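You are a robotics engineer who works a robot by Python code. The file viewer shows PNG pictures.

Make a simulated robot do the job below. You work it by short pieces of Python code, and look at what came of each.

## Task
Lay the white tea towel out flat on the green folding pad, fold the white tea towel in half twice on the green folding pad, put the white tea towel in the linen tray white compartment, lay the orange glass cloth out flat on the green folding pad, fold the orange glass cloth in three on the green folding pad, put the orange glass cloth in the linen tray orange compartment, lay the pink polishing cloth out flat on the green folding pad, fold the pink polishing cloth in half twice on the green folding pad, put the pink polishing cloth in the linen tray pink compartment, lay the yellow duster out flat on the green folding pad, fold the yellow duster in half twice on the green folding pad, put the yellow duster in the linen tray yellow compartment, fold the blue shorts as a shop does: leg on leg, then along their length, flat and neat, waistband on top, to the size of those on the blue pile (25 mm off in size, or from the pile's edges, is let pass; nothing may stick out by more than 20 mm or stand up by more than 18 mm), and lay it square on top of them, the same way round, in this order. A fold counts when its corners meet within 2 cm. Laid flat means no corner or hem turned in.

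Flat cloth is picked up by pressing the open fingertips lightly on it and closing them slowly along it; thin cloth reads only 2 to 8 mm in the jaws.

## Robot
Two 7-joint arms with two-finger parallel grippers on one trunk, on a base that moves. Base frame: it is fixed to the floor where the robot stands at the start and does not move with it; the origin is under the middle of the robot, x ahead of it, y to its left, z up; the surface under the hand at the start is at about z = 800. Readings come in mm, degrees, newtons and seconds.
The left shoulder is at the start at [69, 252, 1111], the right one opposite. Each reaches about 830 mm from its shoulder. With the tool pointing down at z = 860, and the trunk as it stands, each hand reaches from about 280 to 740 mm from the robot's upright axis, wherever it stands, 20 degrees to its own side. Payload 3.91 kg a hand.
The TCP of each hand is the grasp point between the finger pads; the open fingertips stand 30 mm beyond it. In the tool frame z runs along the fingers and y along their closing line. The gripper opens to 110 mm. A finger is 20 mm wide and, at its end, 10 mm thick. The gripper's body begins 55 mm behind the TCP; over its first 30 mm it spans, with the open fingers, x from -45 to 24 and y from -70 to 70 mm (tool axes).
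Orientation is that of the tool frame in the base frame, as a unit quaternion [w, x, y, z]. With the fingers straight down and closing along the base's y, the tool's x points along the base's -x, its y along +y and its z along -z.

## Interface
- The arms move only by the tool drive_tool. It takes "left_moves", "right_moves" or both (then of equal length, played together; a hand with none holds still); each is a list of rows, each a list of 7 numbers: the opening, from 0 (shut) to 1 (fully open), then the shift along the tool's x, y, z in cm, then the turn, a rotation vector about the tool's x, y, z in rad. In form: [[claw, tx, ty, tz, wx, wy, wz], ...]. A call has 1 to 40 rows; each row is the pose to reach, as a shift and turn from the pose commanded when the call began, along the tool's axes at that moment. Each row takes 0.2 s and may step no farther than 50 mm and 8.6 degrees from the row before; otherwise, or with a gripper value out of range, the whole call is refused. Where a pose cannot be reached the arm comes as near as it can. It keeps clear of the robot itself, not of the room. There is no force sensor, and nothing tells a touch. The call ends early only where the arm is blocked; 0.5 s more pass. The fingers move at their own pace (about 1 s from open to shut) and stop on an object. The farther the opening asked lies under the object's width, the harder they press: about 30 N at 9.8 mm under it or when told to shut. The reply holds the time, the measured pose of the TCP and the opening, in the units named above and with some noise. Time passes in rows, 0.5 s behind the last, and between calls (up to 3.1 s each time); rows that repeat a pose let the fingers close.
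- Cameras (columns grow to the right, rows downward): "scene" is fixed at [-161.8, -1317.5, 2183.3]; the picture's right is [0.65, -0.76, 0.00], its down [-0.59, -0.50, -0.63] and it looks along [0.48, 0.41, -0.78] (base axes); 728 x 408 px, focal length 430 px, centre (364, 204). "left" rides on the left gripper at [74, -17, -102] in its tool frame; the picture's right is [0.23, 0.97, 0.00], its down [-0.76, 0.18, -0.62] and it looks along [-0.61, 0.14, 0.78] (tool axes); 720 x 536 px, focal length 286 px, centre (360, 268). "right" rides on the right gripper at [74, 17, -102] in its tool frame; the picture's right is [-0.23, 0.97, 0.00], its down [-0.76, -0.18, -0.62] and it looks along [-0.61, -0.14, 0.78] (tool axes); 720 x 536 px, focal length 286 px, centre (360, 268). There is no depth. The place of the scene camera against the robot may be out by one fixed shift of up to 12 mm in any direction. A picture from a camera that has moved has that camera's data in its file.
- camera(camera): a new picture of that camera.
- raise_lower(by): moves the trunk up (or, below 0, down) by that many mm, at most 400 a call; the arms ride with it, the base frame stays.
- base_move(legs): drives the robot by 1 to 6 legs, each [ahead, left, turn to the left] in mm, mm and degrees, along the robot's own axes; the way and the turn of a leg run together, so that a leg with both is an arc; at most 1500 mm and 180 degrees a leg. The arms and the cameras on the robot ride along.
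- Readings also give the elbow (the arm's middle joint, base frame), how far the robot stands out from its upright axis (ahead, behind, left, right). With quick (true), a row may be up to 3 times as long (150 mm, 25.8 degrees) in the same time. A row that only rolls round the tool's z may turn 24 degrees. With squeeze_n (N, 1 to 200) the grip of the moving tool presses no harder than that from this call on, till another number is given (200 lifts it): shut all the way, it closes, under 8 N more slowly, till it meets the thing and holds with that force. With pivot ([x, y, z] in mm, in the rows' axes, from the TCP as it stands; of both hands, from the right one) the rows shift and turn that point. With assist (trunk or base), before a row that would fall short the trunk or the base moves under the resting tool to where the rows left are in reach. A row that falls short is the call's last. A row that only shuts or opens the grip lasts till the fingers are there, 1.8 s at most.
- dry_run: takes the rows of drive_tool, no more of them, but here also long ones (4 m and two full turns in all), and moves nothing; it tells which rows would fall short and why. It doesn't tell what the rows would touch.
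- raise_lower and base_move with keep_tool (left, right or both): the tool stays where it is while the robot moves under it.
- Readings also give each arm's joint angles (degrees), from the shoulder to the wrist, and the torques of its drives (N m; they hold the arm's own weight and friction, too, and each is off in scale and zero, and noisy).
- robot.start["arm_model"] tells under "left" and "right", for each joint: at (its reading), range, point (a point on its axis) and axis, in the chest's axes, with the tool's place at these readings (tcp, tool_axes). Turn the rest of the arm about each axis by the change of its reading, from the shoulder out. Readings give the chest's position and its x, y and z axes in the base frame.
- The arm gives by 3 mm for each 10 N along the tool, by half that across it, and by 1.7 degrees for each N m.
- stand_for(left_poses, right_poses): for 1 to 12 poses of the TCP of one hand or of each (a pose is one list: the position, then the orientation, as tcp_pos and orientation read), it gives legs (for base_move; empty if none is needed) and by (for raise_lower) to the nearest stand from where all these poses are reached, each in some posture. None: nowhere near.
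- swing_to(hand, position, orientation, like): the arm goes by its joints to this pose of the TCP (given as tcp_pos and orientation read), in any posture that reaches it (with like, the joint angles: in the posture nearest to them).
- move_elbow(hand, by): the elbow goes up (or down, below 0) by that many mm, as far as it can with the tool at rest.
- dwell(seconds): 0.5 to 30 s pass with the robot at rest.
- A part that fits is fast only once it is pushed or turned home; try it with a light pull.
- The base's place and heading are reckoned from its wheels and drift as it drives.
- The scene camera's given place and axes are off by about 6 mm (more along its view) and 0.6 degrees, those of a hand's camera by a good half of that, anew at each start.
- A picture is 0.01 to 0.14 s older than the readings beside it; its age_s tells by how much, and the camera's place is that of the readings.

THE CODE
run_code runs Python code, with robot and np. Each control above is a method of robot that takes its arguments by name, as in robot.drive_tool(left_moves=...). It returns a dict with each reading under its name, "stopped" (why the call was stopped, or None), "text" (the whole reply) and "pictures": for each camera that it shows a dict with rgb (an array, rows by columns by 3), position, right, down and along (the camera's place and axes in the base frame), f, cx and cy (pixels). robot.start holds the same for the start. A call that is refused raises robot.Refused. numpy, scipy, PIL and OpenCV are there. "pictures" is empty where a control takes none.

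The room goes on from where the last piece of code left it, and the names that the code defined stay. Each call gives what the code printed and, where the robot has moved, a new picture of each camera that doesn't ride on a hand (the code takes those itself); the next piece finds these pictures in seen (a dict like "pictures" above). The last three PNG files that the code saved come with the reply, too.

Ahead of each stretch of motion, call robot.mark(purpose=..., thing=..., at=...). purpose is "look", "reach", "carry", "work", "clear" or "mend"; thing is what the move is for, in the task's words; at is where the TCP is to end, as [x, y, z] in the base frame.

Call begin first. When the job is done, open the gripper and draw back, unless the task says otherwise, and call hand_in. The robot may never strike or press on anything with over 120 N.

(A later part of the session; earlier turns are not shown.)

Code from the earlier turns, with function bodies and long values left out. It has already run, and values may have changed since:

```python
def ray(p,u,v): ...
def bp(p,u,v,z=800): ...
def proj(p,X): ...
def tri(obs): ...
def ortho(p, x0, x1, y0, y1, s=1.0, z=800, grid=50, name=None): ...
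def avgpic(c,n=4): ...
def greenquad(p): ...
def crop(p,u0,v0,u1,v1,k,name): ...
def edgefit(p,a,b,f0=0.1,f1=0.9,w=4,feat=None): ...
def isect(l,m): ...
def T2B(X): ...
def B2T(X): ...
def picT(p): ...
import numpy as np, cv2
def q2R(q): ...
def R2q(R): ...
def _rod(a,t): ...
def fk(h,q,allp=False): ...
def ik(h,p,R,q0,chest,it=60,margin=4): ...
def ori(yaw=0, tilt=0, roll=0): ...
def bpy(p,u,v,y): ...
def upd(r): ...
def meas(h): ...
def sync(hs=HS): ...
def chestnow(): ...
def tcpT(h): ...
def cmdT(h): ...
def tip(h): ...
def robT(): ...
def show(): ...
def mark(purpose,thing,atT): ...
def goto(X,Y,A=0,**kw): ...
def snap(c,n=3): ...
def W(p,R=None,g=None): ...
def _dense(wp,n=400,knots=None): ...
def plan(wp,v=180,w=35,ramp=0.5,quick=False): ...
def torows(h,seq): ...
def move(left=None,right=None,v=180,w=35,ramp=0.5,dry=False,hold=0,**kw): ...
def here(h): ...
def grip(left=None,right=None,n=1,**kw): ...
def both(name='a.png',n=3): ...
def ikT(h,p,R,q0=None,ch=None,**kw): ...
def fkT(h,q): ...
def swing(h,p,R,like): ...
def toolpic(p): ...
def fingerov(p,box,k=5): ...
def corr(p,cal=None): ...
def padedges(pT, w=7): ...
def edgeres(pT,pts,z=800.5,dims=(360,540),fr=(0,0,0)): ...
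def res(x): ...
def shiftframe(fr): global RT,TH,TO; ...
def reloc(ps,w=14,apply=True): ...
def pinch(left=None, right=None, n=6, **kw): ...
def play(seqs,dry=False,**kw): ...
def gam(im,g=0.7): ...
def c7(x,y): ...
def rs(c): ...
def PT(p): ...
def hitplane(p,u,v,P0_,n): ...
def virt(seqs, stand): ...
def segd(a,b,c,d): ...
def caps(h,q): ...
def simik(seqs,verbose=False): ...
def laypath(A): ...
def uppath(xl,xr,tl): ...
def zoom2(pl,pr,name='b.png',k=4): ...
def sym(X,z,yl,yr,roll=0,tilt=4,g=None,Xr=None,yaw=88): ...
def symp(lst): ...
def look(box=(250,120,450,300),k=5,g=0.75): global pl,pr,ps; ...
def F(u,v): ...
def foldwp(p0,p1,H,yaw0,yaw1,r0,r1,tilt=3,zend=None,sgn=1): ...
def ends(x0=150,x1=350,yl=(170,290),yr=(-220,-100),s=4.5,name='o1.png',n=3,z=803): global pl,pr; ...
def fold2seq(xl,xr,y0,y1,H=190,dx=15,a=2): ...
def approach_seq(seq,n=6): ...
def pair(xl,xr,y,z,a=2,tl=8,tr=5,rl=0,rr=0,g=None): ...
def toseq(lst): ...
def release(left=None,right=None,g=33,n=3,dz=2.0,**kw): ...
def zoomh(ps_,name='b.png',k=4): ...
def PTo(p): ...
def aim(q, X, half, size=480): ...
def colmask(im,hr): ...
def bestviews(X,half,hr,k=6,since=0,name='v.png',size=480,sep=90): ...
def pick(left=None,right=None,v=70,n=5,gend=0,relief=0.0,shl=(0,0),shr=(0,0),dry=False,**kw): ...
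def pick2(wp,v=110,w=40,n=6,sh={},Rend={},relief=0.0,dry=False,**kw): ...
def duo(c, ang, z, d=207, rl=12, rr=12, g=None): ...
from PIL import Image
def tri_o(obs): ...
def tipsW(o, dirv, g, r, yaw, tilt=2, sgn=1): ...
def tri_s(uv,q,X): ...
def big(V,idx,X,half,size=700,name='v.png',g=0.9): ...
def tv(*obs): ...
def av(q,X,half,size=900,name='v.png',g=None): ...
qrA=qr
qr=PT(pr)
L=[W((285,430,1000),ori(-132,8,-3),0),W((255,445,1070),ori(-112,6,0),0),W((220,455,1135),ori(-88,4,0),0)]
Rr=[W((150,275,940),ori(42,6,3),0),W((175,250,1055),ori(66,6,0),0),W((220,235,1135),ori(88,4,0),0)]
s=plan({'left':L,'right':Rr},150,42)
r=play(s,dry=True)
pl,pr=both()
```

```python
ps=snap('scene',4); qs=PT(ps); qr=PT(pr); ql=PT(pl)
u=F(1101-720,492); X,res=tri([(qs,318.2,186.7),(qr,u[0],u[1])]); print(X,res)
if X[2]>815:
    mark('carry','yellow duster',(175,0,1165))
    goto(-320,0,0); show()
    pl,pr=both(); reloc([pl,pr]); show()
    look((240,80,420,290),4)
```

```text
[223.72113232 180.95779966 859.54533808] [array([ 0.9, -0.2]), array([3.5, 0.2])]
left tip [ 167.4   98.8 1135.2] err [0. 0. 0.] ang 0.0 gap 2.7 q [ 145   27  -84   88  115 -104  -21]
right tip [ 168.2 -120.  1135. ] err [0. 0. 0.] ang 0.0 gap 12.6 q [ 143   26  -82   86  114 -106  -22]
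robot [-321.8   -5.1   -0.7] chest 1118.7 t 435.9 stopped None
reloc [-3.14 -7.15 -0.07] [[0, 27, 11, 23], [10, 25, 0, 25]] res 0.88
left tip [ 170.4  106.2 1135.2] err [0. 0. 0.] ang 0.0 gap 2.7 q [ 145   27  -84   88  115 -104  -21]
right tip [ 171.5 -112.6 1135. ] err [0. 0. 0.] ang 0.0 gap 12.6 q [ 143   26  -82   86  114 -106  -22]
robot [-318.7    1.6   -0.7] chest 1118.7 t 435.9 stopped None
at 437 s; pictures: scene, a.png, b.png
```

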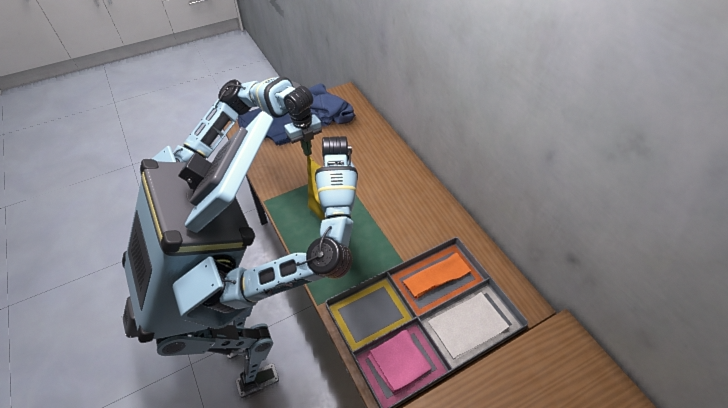

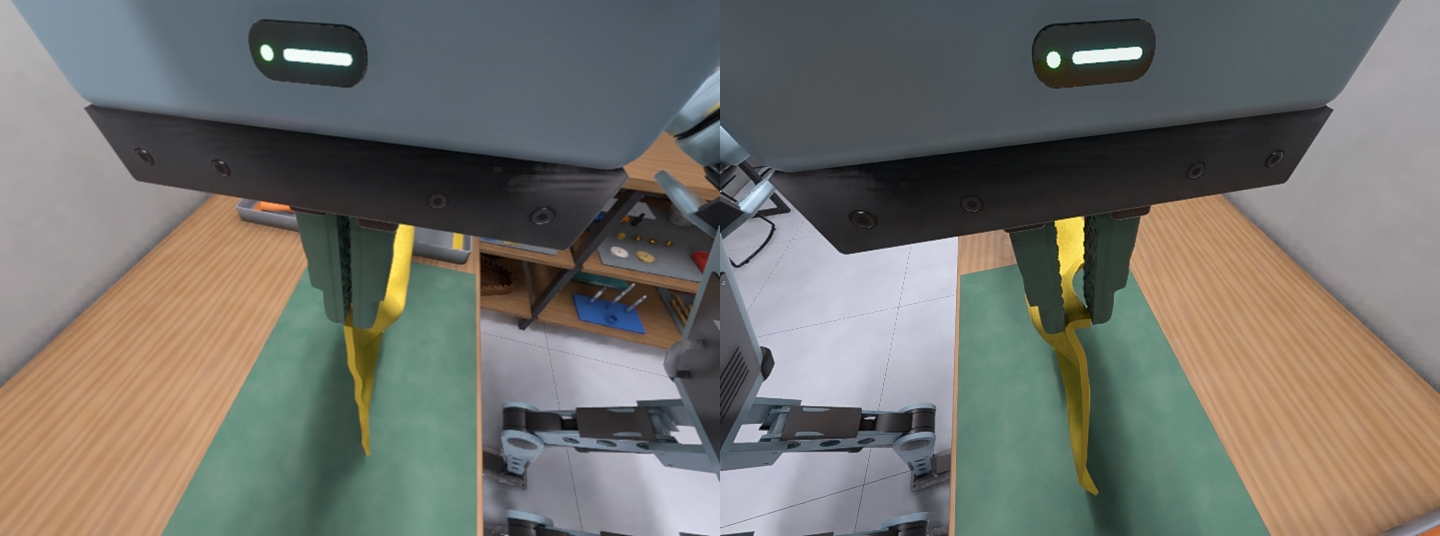

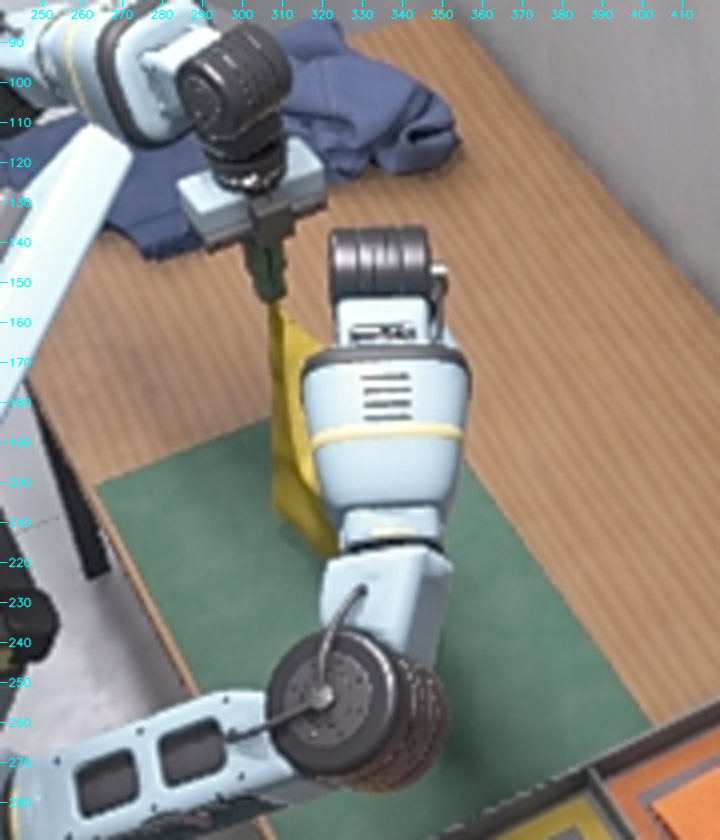

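```python
ps=snap('scene',6); qs=PT(ps); pl=snap('left',4); pr=snap('right',4); qr=PT(pr); ql=PT(pl)
u=F(368,457); XL,res=tri([(qs,308.3,207),(ql,u[0],u[1])]); print(XL,res)
u=F(1097-720,494); XR=bp(qr,u[0],u[1],858.5); print(XR)
print(np.linalg.norm(XL-np.array(XR if len(XR)==3 else list(XR)+[858.5])))
crop(ps,295,145,340,225,10,'c.png')
```

```text
[145.27927838 121.90809613 835.14083026] [array([-0.1, -0. ]), array([0.2, 0.1])]
[ 172.89281015 -169.6244513   858.5       ]
293.76756825998933
at 438 s; pictures: c.png
```

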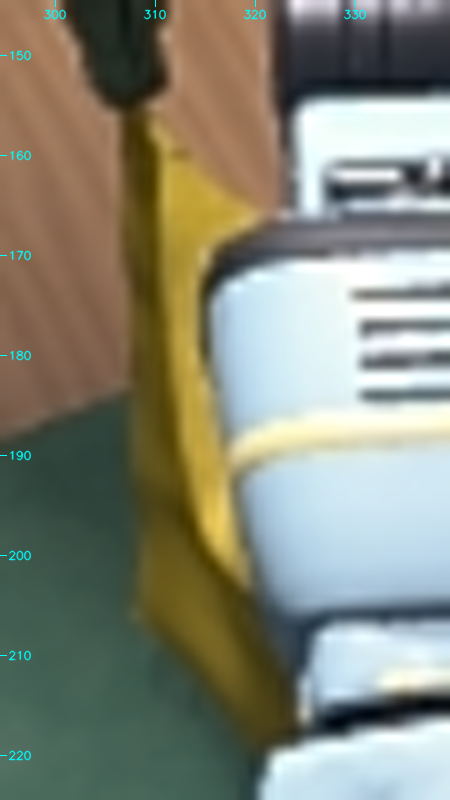

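```python
a=sym(385,1122,132,-132,roll=33); print(a[0][0],a[0][1][:,2],a[1][1][:,2])
mark('work','yellow duster',(370,0,1150))
wp=symp([sym(270,1138,122,-124,roll=14),sym(385,1126,132,-132,roll=33)])
print(type(wp), wp.keys() if isinstance(wp,dict) else len(wp))
s=plan(wp,130,40); print(simik(s)); r=play(s,dry=True)
assert 'every row' in r['text']
play(s); show()
pl,pr=both(); zoomh([pl,pr])
ps=snap('scene',4); crop(ps,300,100,440,290,5,'c.png')
```

```text
[ 385.  132. 1122.] [ 0.54634897 -0.03945943 -0.83662761] [ 0.54634897  0.03945943 -0.83662761]
<class 'tuple'> 2
Traceback (most recent call last):
  File "code161", line 5, in <module>
    s=plan(wp,130,40); print(simik(s)); r=play(s,dry=True)
TypeError: tuple indices must be integers or slices, not list
at 438 s; pictures: none, as the robot has not moved
```

```python
def D2(lst):
    a=symp(lst); return {'left':a[0],'right':a[1]}
def go(wp,v=130,w=40,**kw):
    s=plan(wp,v,w); e=simik(s); print('sim',np.round(e,1)); r=play(s,dry=True)
    assert 'every row' in r['text'] and 'fall short' not in r['text']
    r=play(s,**kw); show(); return r
go(D2([sym(270,1138,122,-124,roll=14),sym(385,1126,132,-132,roll=33)]))
pl,pr=both(); zoomh([pl,pr])
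ps=snap('scene',4); crop(ps,300,100,440,290,5,'c.png')
```

```text
sim [1.000e-01 1.375e+02]
DRY 11 every row is in reach
left tip [ 384.6  132.9 1125.8] err [-0.4  0.9 -0.2] ang 0.2 gap 2.7 q [141  22 -90  69  83 -80 -38]
right tip [ 386.2 -131.1 1125.4] err [ 1.3  0.8 -0.5] ang 0.3 gap 12.5 q [139  20 -88  66  82 -81 -40]
robot [-318.7    1.5   -0.7] chest 1118.3 t 440.4 stopped None
at 442 s; pictures: scene, a.png, b.png, c.png
```

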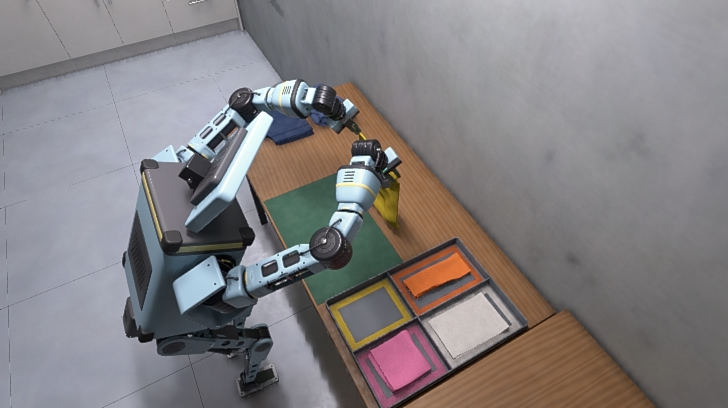

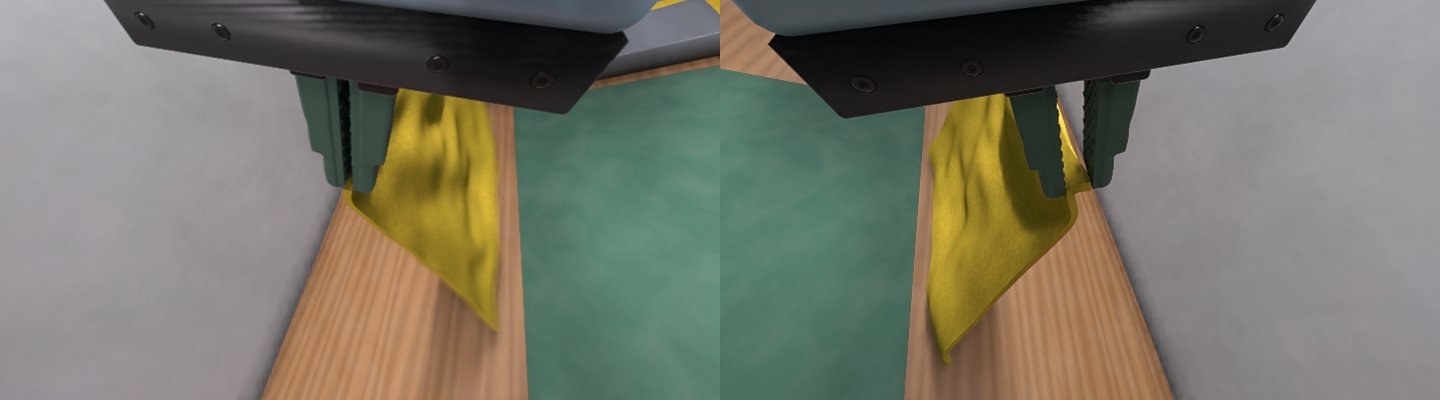

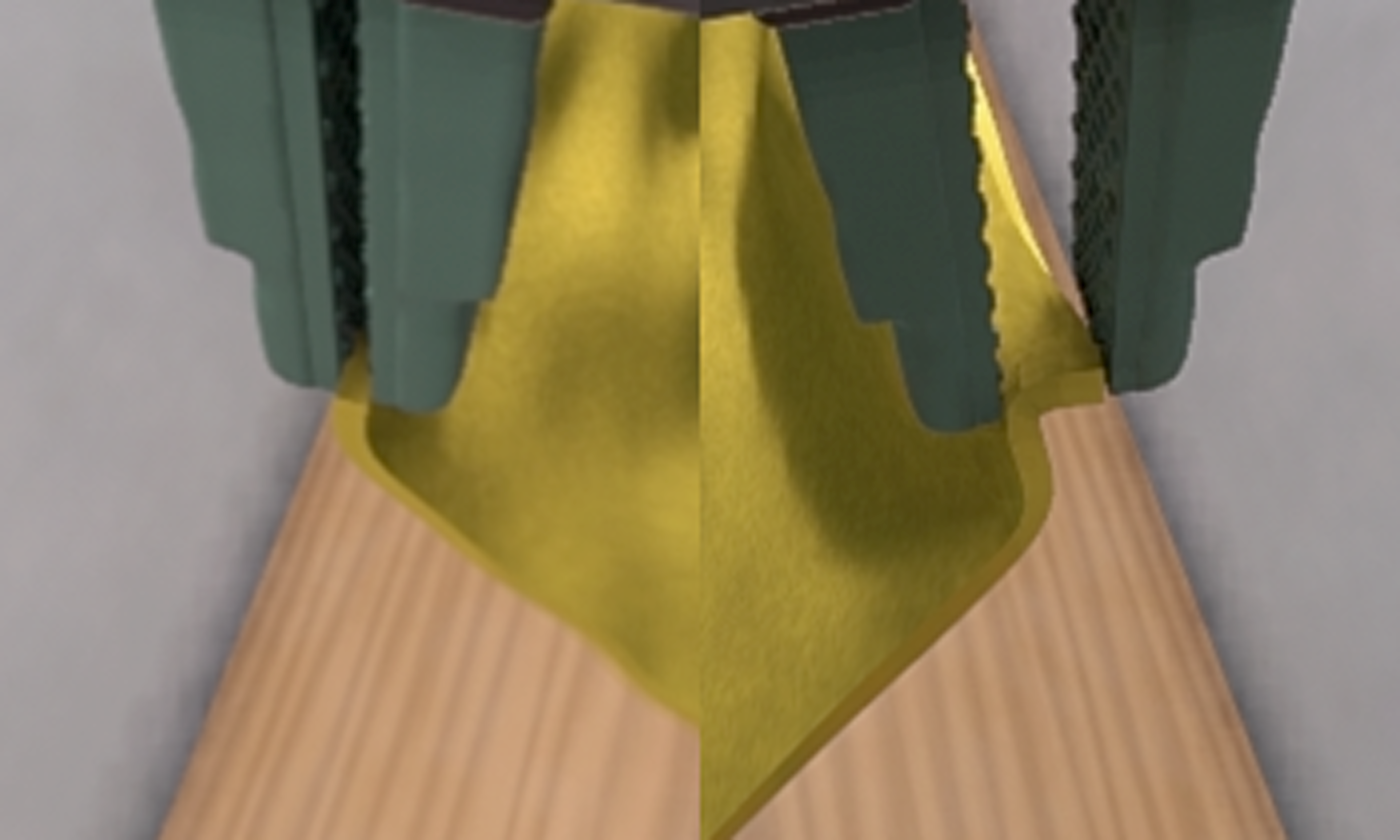

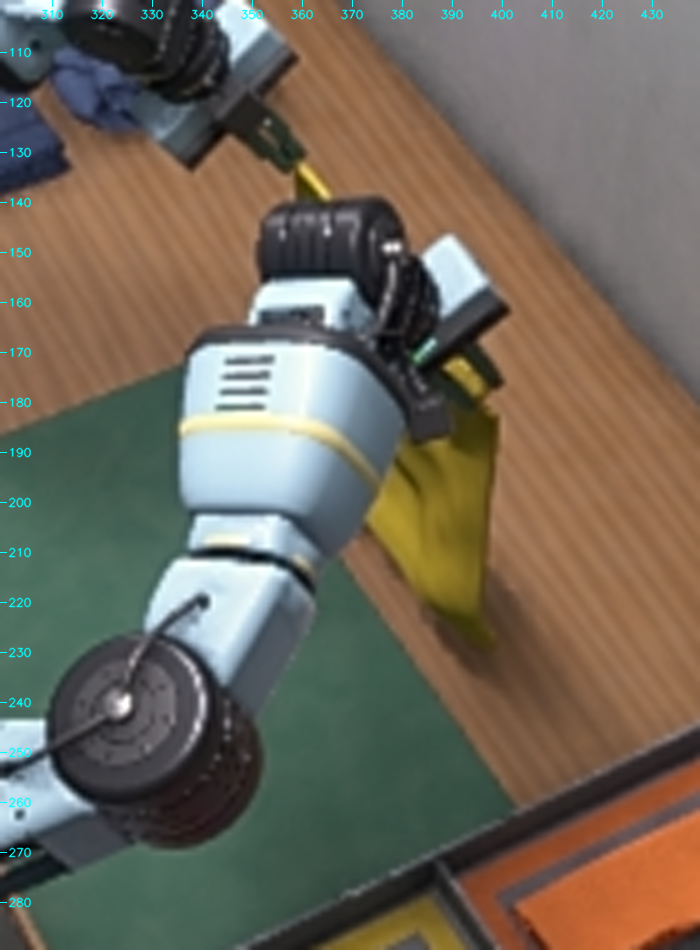

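```python
mark('carry','yellow duster',(42,0,841))
go(D2([sym(345,1060,132,-132,roll=31),sym(255,1032,132,-132,roll=25),sym(150,935,132,-132,roll=18),sym(72,845,132,-132,roll=12),sym(44,813,132,-132,roll=8)]),v=150)
pl,pr=both(); zoomh([pl,pr])
look((290,150,440,300),6)
```

```text
sim [1.000e-01 1.735e+02]
DRY 19 every row is in reach
left tip [ 43.4 131.8 813.5] err [-0.7 -0.2  0.5] ang 0.4 gap 2.8 q [ 118   42 -106  137   68  -77   12]
right tip [  46.3 -132.1  813.3] err [ 2.5 -0.1  0.4] ang 0.3 gap 12.5 q [ 117   40 -104  135   69  -78   10]
robot [-318.7    1.5   -0.7] chest 1117.4 t 446.4 stopped None
at 446 s; pictures: scene, a.png, b.png
```

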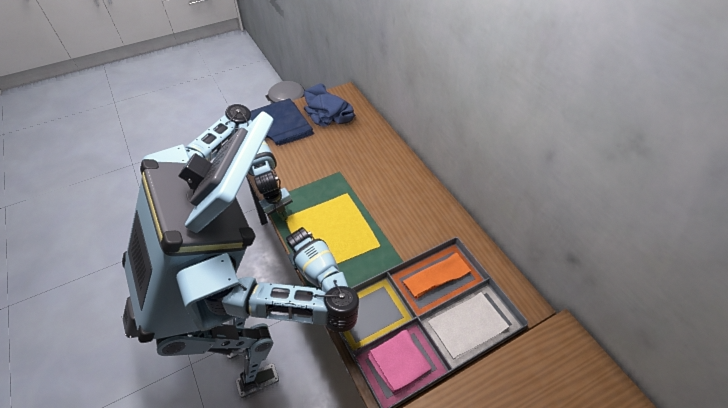

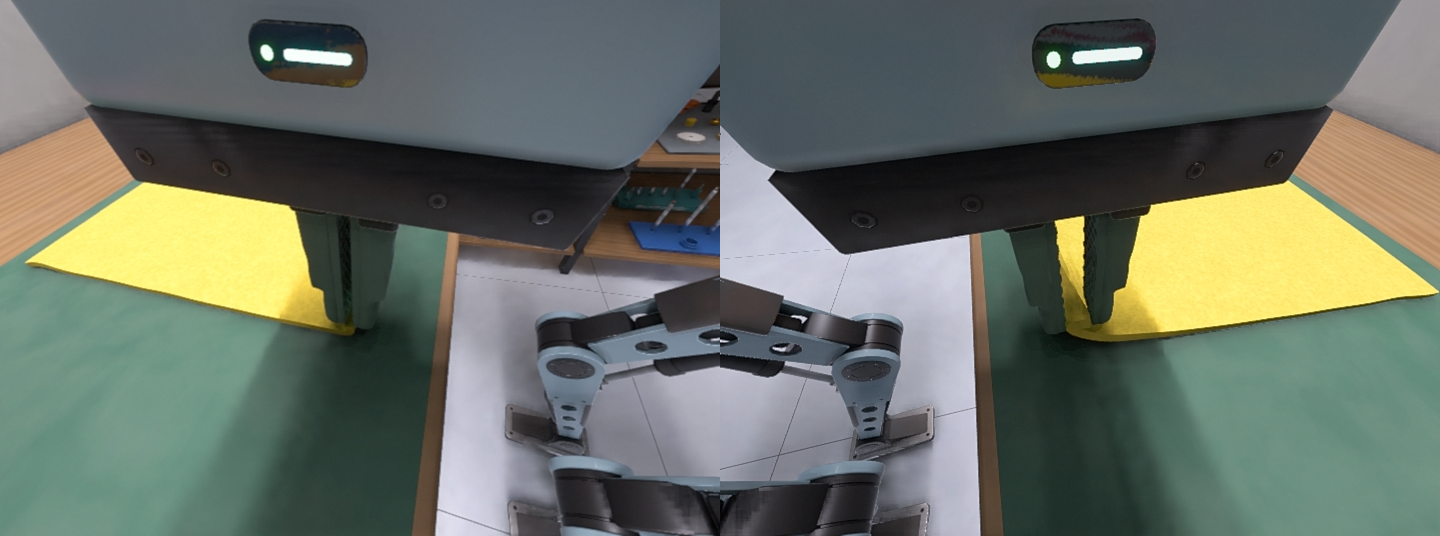

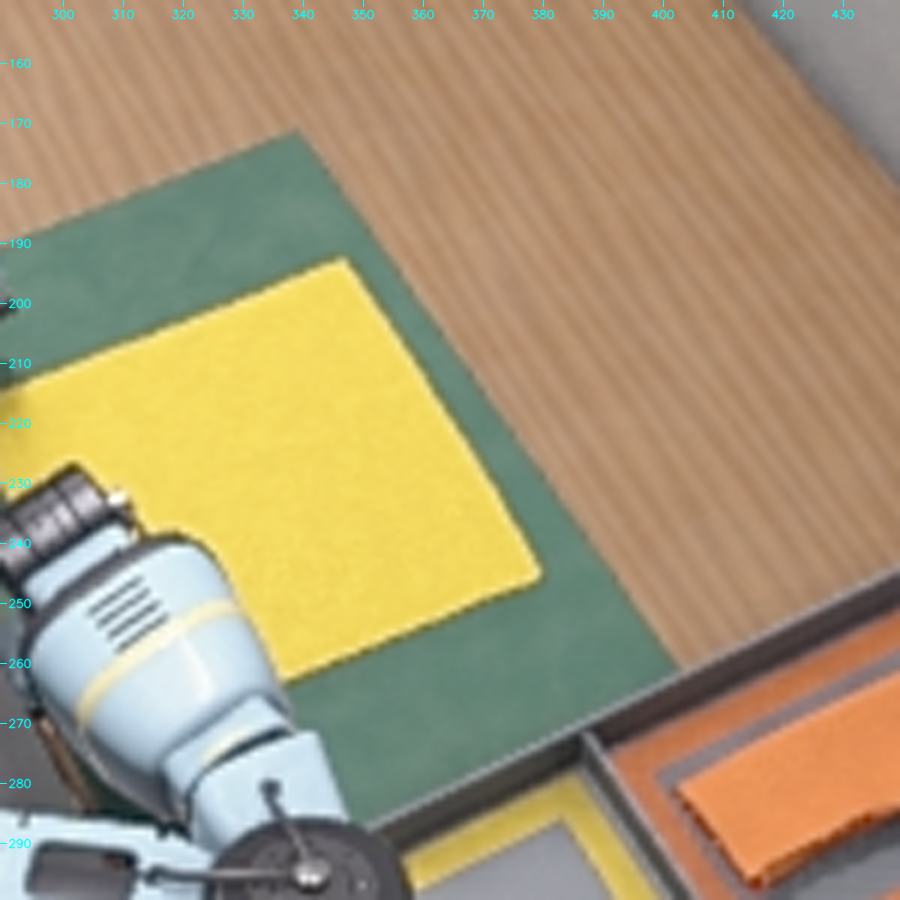

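```python
mark('clear','yellow duster',(45,0,885))
release((-7,0),(-12,0))
go(D2([sym(38,832,133,-133,roll=5,g=34),sym(48,858,135,-135,roll=0,g=34)]),v=100)
pl,pr=both(); zoomh([pl,pr])
reloc([pl,pr])
a=ortho(PT(pl),0,360,60,200,2.6,z=804,grid=20); b=ortho(PT(pr),0,360,-200,-60,2.6,z=804,grid=20)
print(type(a))
Image.fromarray(np.hstack([np.array(a),np.array(b)])).save('o1.png')
```

```text
sim [1.000e-01 1.799e+02]
DRY 5 every row is in reach
left tip [ 48.3 136.7 857.5] err [ 0.1  1.7 -0.5] ang 0.5 gap 33.6 q [ 123   43 -101  132   86  -78    2]
right tip [  49.1 -135.   859.9] err [ 0.9 -0.1  1.9] ang 0.3 gap 33.2 q [120  42 -98 131  86 -80   1]
robot [-318.7    1.5   -0.7] chest 1120.9 t 448.7 stopped None
reloc [ 1.11 -0.   -0.11] [[0, 9, 0, 10], [0, 9, 0, 8]] res 0.66
<class 'numpy.ndarray'>
at 449 s; pictures: scene, a.png, b.png, o1.png
```

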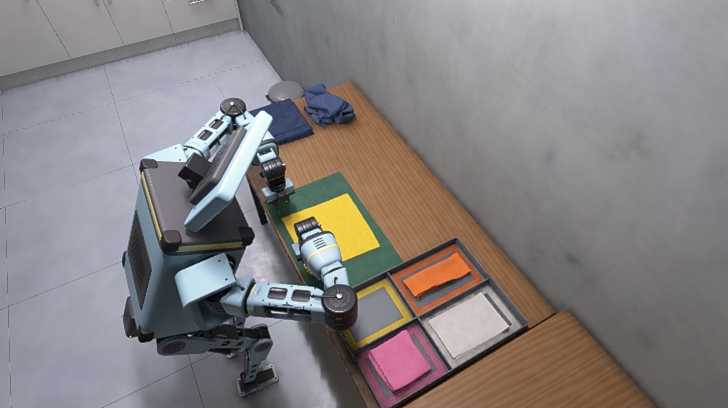

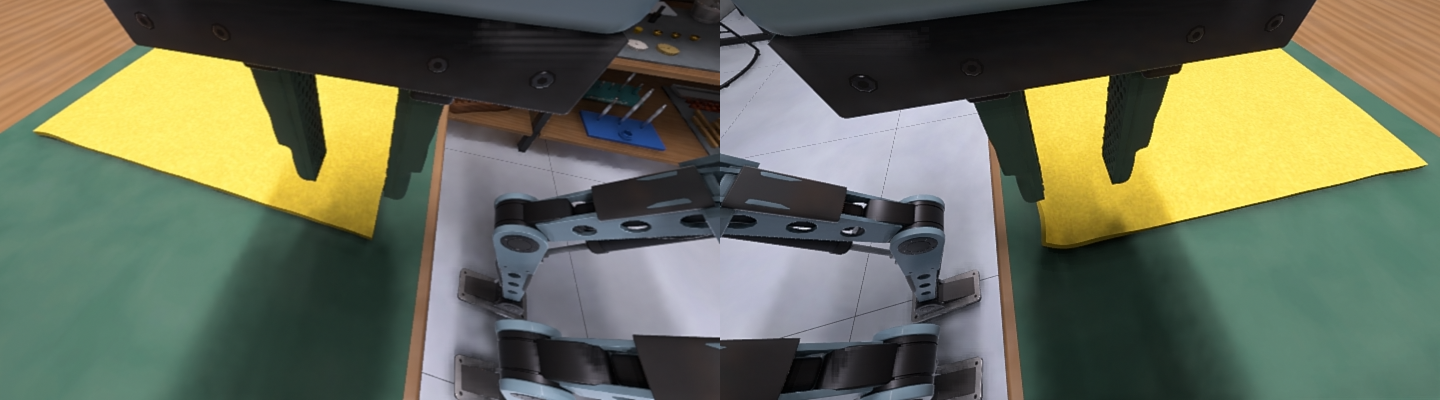

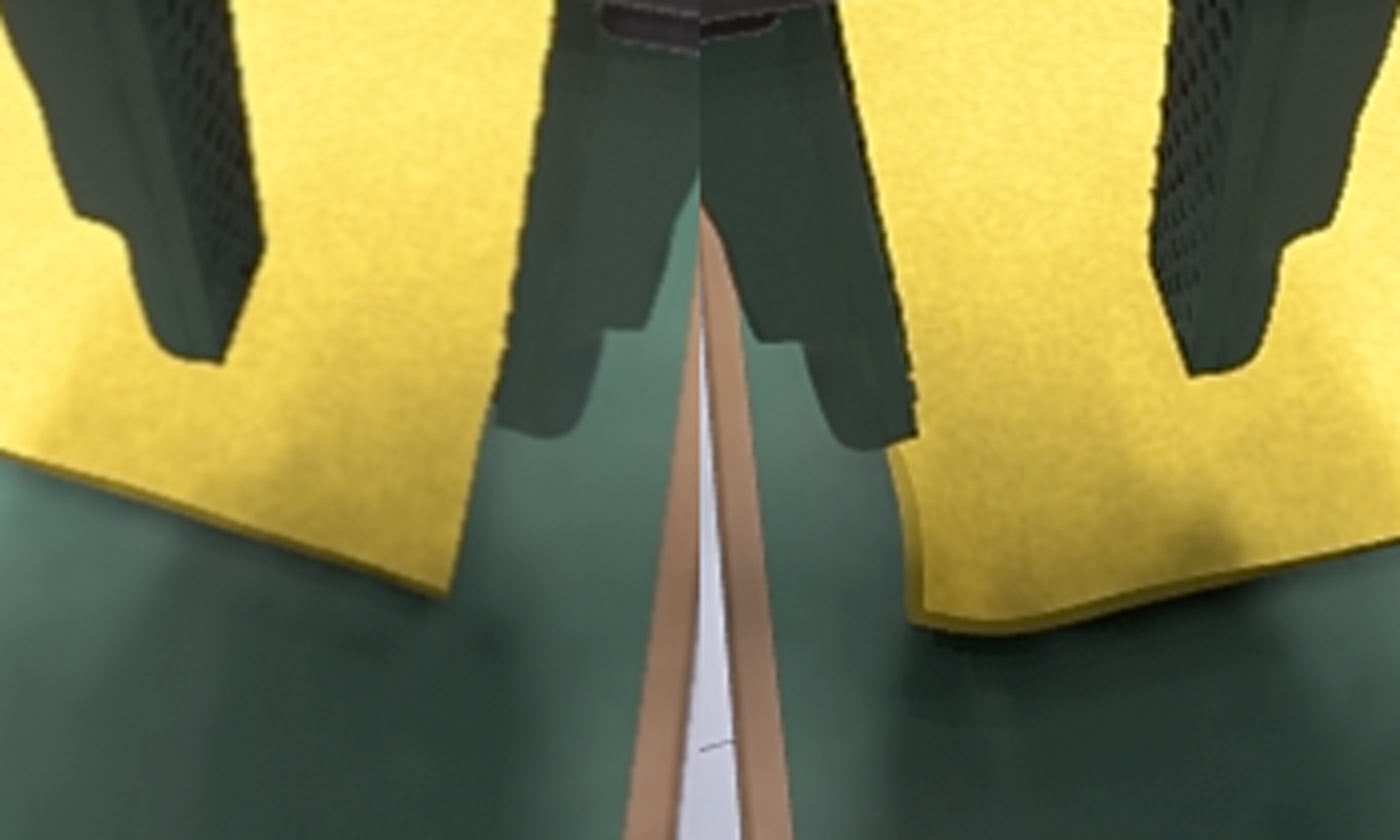

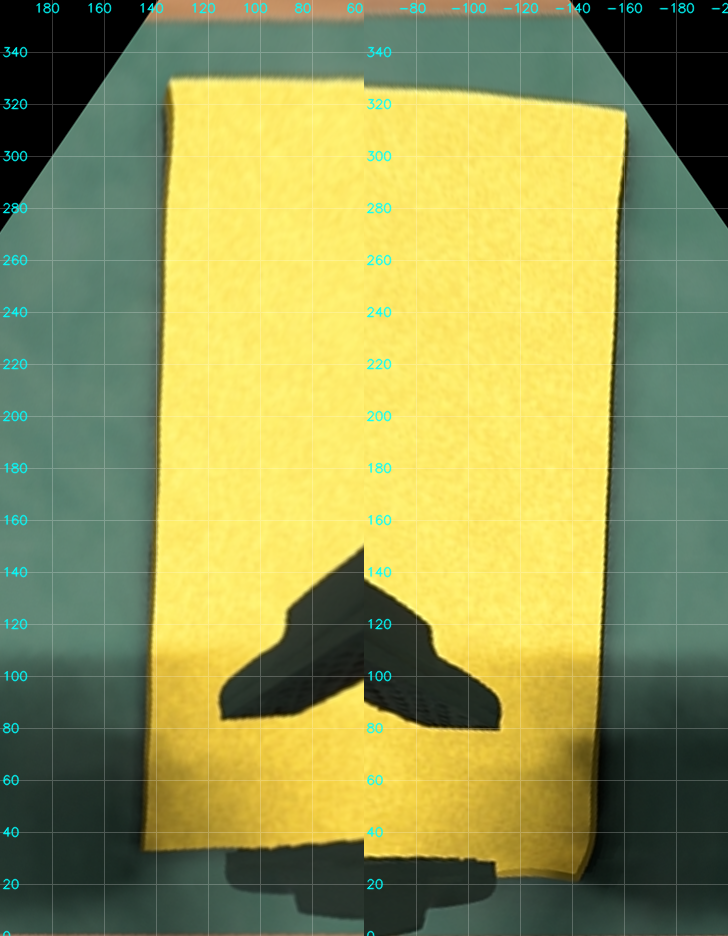

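```python
mark('work','yellow duster',(14,-136,835))
Rr=ori(88,2,0)
go({'right':[W((30,-136,828),Rr,34),W((20,-136,811),Rr,34),W((13,-136,803.5),Rr,34)]},v=70)
mark('clear','yellow duster',(28,-134,880))
go({'right':[W((14,-136,818),Rr,36),W((30,-134,850),ori(88,4,-2),38)]},v=100)
pl,pr=both(); zoomh([pl,pr])
a=ortho(PT(pl),0,100,90,190,6,z=804,grid=10); b=ortho(PT(pr),0,100,-190,-90,6,z=804,grid=10)
Image.fromarray(np.hstack([np.array(a),np.array(b)])).save('o1.png')
```

```text
sim [  0.3 186.1]
DRY 8 every row is in reach
left tip [ 46.7 136.7 857. ] err [-0.2  1.6 -1. ] ang 0.6 gap 33.6 q [ 123   43 -101  132   86  -78    2]
right tip [  13.2 -136.7  805.2] err [ 0.3 -0.7  1.7] ang 0.2 gap 33.0 q [ 116   40 -105  135   76  -78    8]
robot [-319.8    0.9   -0.6] chest 1118.9 t 450.6 stopped None
sim [  0.3 186.5]
DRY 6 every row is in reach
left tip [ 46.7 136.1 858.7] err [-0.2  1.1  0.7] ang 0.6 gap 33.6 q [ 123   43 -101  132   86  -78    2]
right tip [  30.6 -135.9  850.8] err [ 0.8 -1.8  0.8] ang 0.4 gap 37.5 q [ 121   42 -100  135   82  -80    6]
robot [-319.8    0.9   -0.6] chest 1118.9 t 452.2 stopped None
at 452 s; pictures: scene, a.png, b.png, o1.png
```

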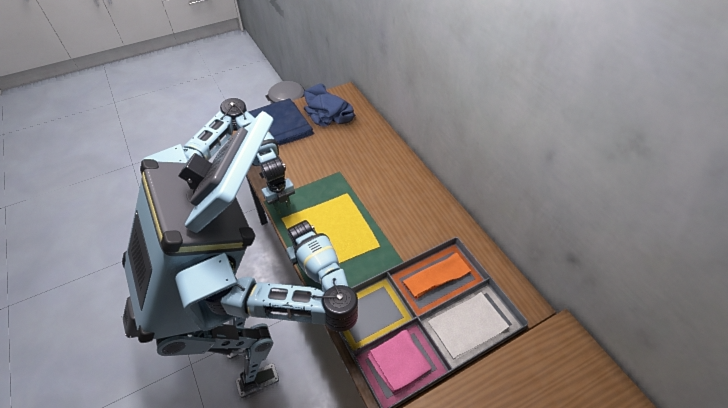

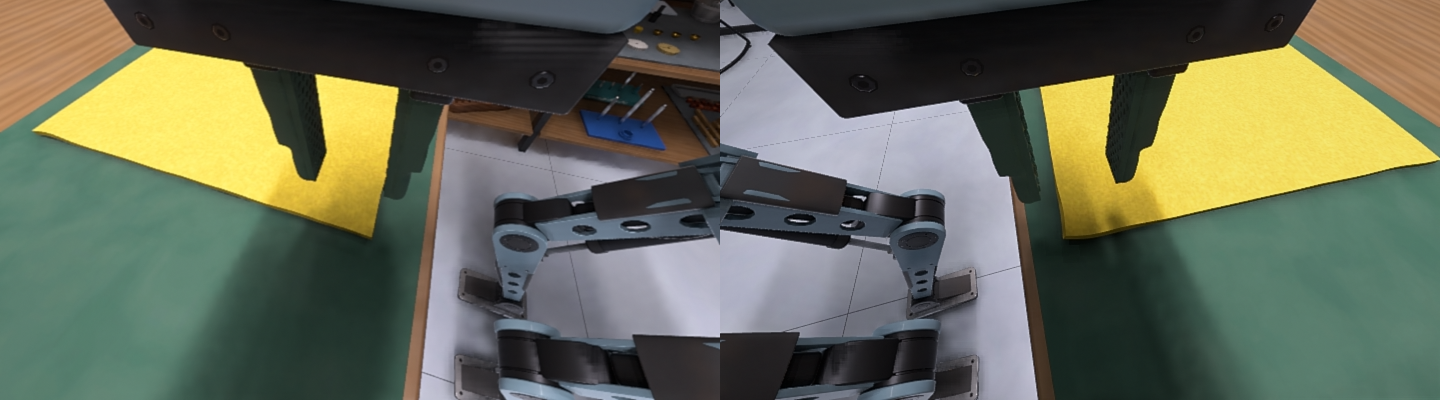

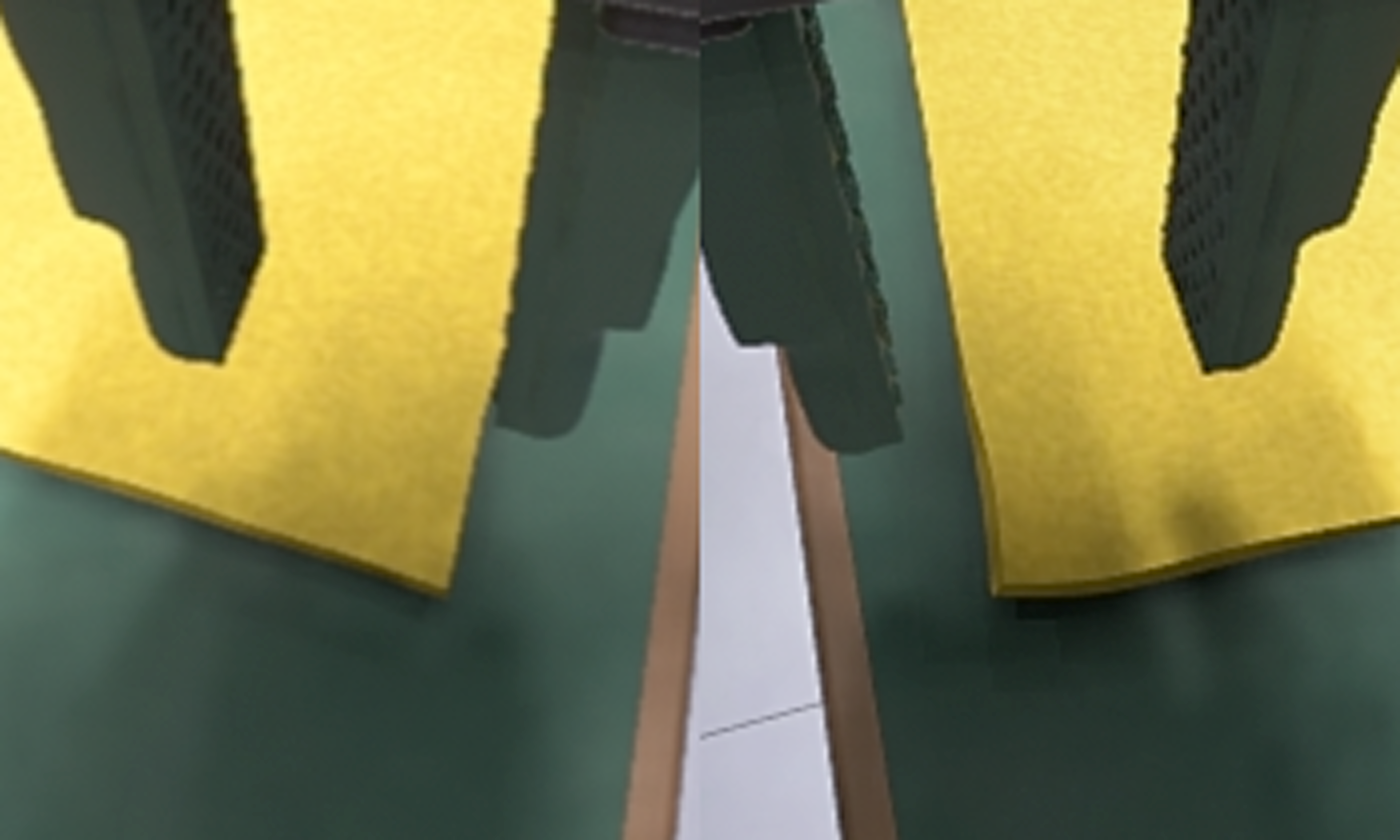

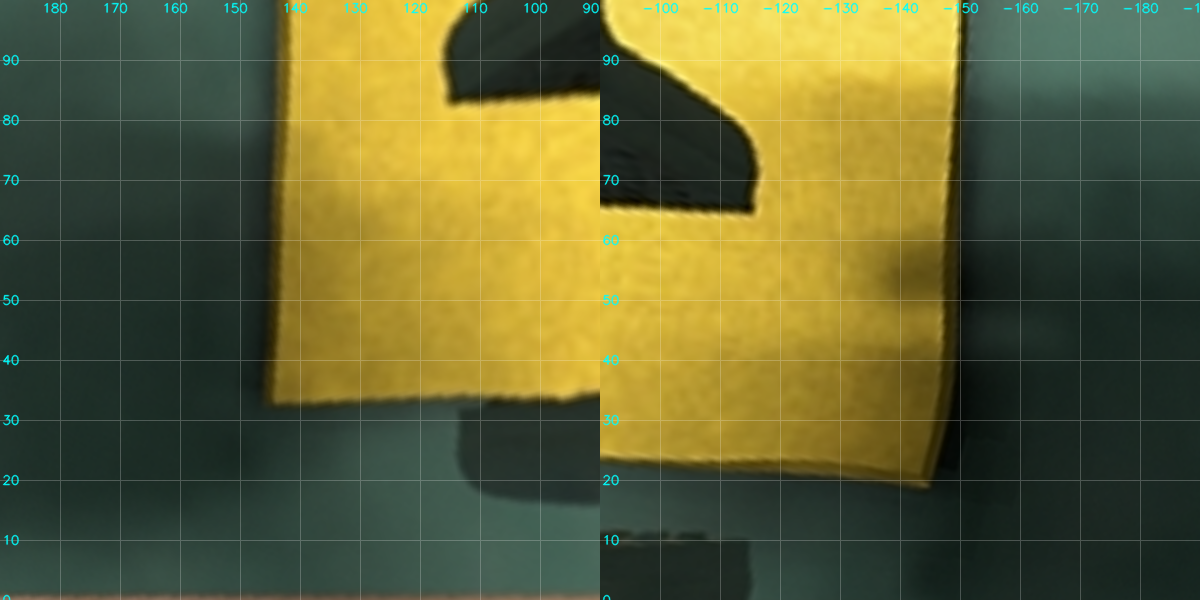

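```python
mark('reach','yellow duster',(40,0,830))
Rl=ori(-92,3,3); Rr=ori(88,3,-3)
print(Rl[:,2],Rr[:,2])
pick2({'left':[W((39.5,130,818),Rl,38),W((39.5,130,800.2),Rl,38)],'right':[W((28,-133,818),Rr,38),W((28,-133,800.2),Rr,38)]},v=80,n=7,sh={'left':(12,-0.5),'right':(12,-0.5)},relief=1.5)
show()
mark('work','yellow duster',(55,0,865))
go({'left':[W((52,129.5,815),Rl,0),W((60,129,838),Rl,0)],'right':[W((41,-133.5,815),Rr,0),W((49,-134,838),Rr,0)]},v=70)
pl,pr=both(); zoomh([pl,pr])
```

```text
[ 0.05048008 -0.05405889 -0.99726095] [ 0.05412807  0.0504059  -0.99726095]
left tip [ 50.  128.8 804.7] err [-1.6 -0.8  3. ] ang 0.3 gap 6.6 q [ 118   40 -107  131   74  -75    2]
right tip [  40.6 -133.8  804.7] err [ 0.6 -0.4  3. ] ang 0.3 gap 2.9 q [ 116   40 -105  132   74  -76    6]
robot [-319.8    0.9   -0.6] chest 1119.0 t 455.7 stopped None
sim [  0.2 175.8]
DRY 6 every row is in reach
left tip [ 58.8 129.8 839.9] err [-1.2  0.7  1.9] ang 0.3 gap 3.6 q [ 121   41 -103  131   81  -77    0]
right tip [  50.4 -133.5  838.6] err [1.4 0.4 0.6] ang 0.3 gap 2.8 q [ 120   41 -101  132   80  -78    4]
robot [-319.8    0.9   -0.6] chest 1119.2 t 457.3 stopped None
at 457 s; pictures: scene, a.png, b.png
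```

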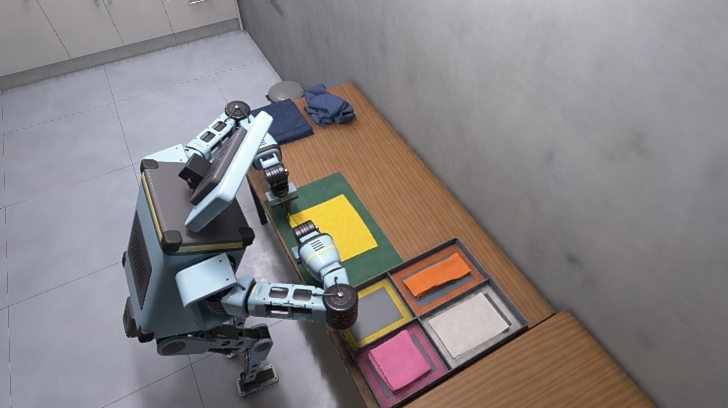

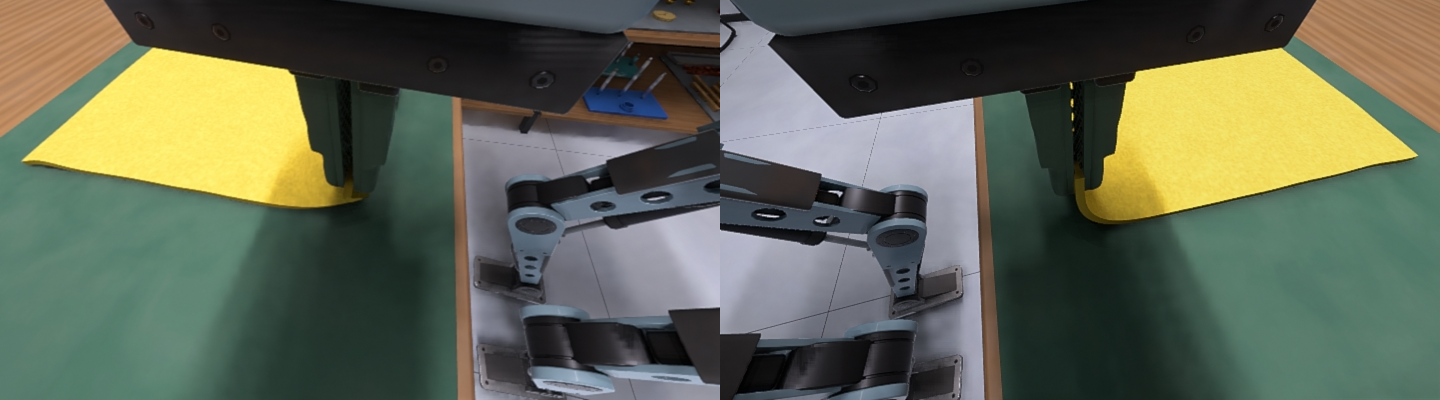

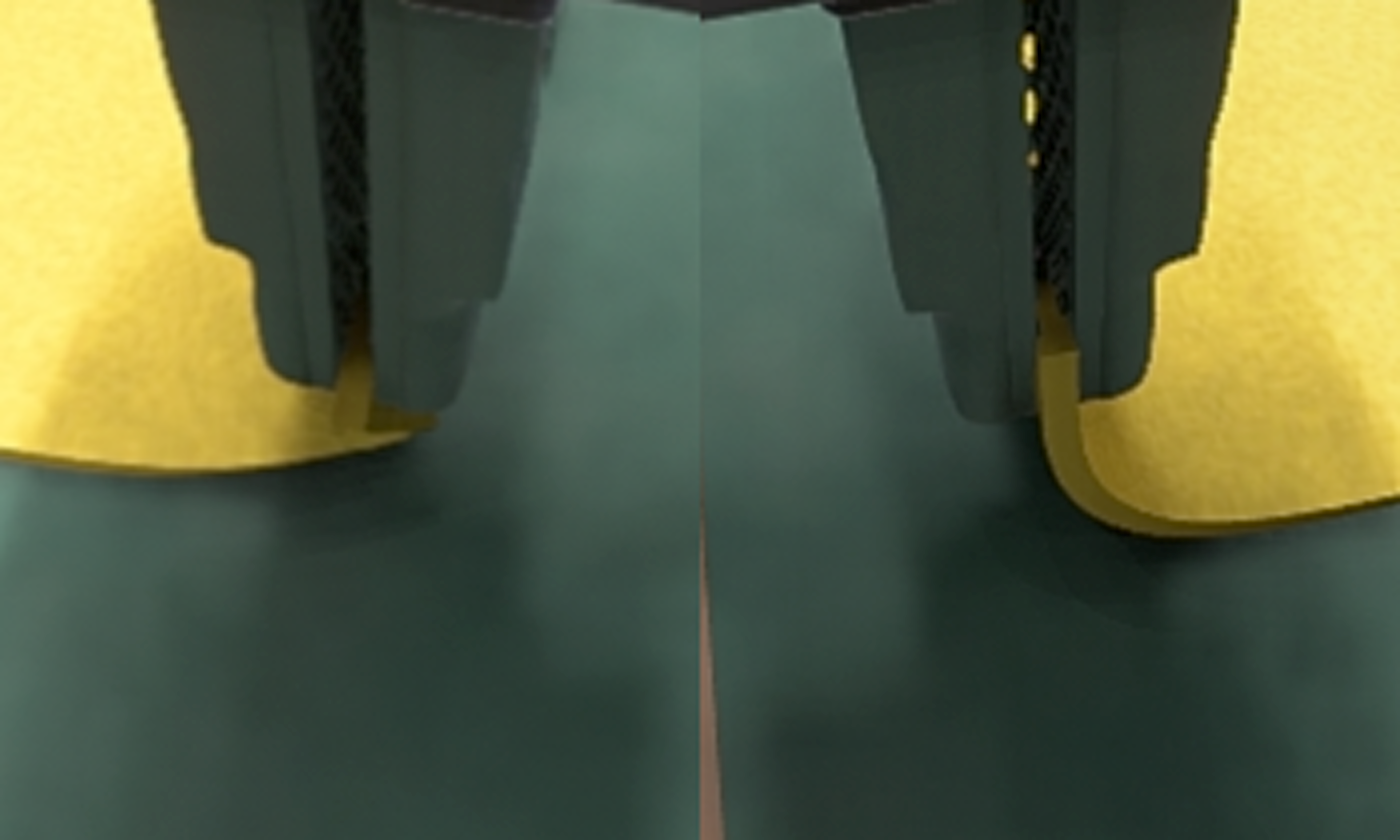

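```python
mark('work','yellow duster',(297,-5,855))
pts=[(88,880),(132,908),(180,917),(230,901),(270,862),(292,828)]
L=[];Rr_=[]
for i,(x,z) in enumerate(pts):
    f=(x-54)/(299-54)
    L.append(W((x+5.5-3.5*f,129-1.5*f,z),ori(-92,3,3-3*f),0))
    Rr_.append(W((x-5.5+3.5*f,-134-3.5*f,z),ori(88,3,-3+3*f),0))
go({'left':L,'right':Rr_},v=150)
pl,pr=both(); zoomh([pl,pr])
a=ortho(PT(pl),150,360,90,190,4.5,z=804,grid=10); b=ortho(PT(pr),150,360,-200,-100,4.5,z=804,grid=10)
Image.fromarray(np.hstack([np.array(a),np.array(b)])).save('o1.png')
```

```text
sim [1.000e-01 1.758e+02]
DRY 13 every row is in reach
left tip [293.  129.1 829.1] err [-1.2  1.5  1.1] ang 0.1 gap 3.6 q [118  22 -99  70  94 -78 -44]
right tip [ 289.3 -137.   829.6] err [-0.7  0.5  1.6] ang 0.4 gap 2.8 q [116  22 -97  71  92 -79 -40]
robot [-319.8    0.9   -0.6] chest 1121.2 t 460.4 stopped None
at 460 s; pictures: scene, a.png, b.png, o1.png
```

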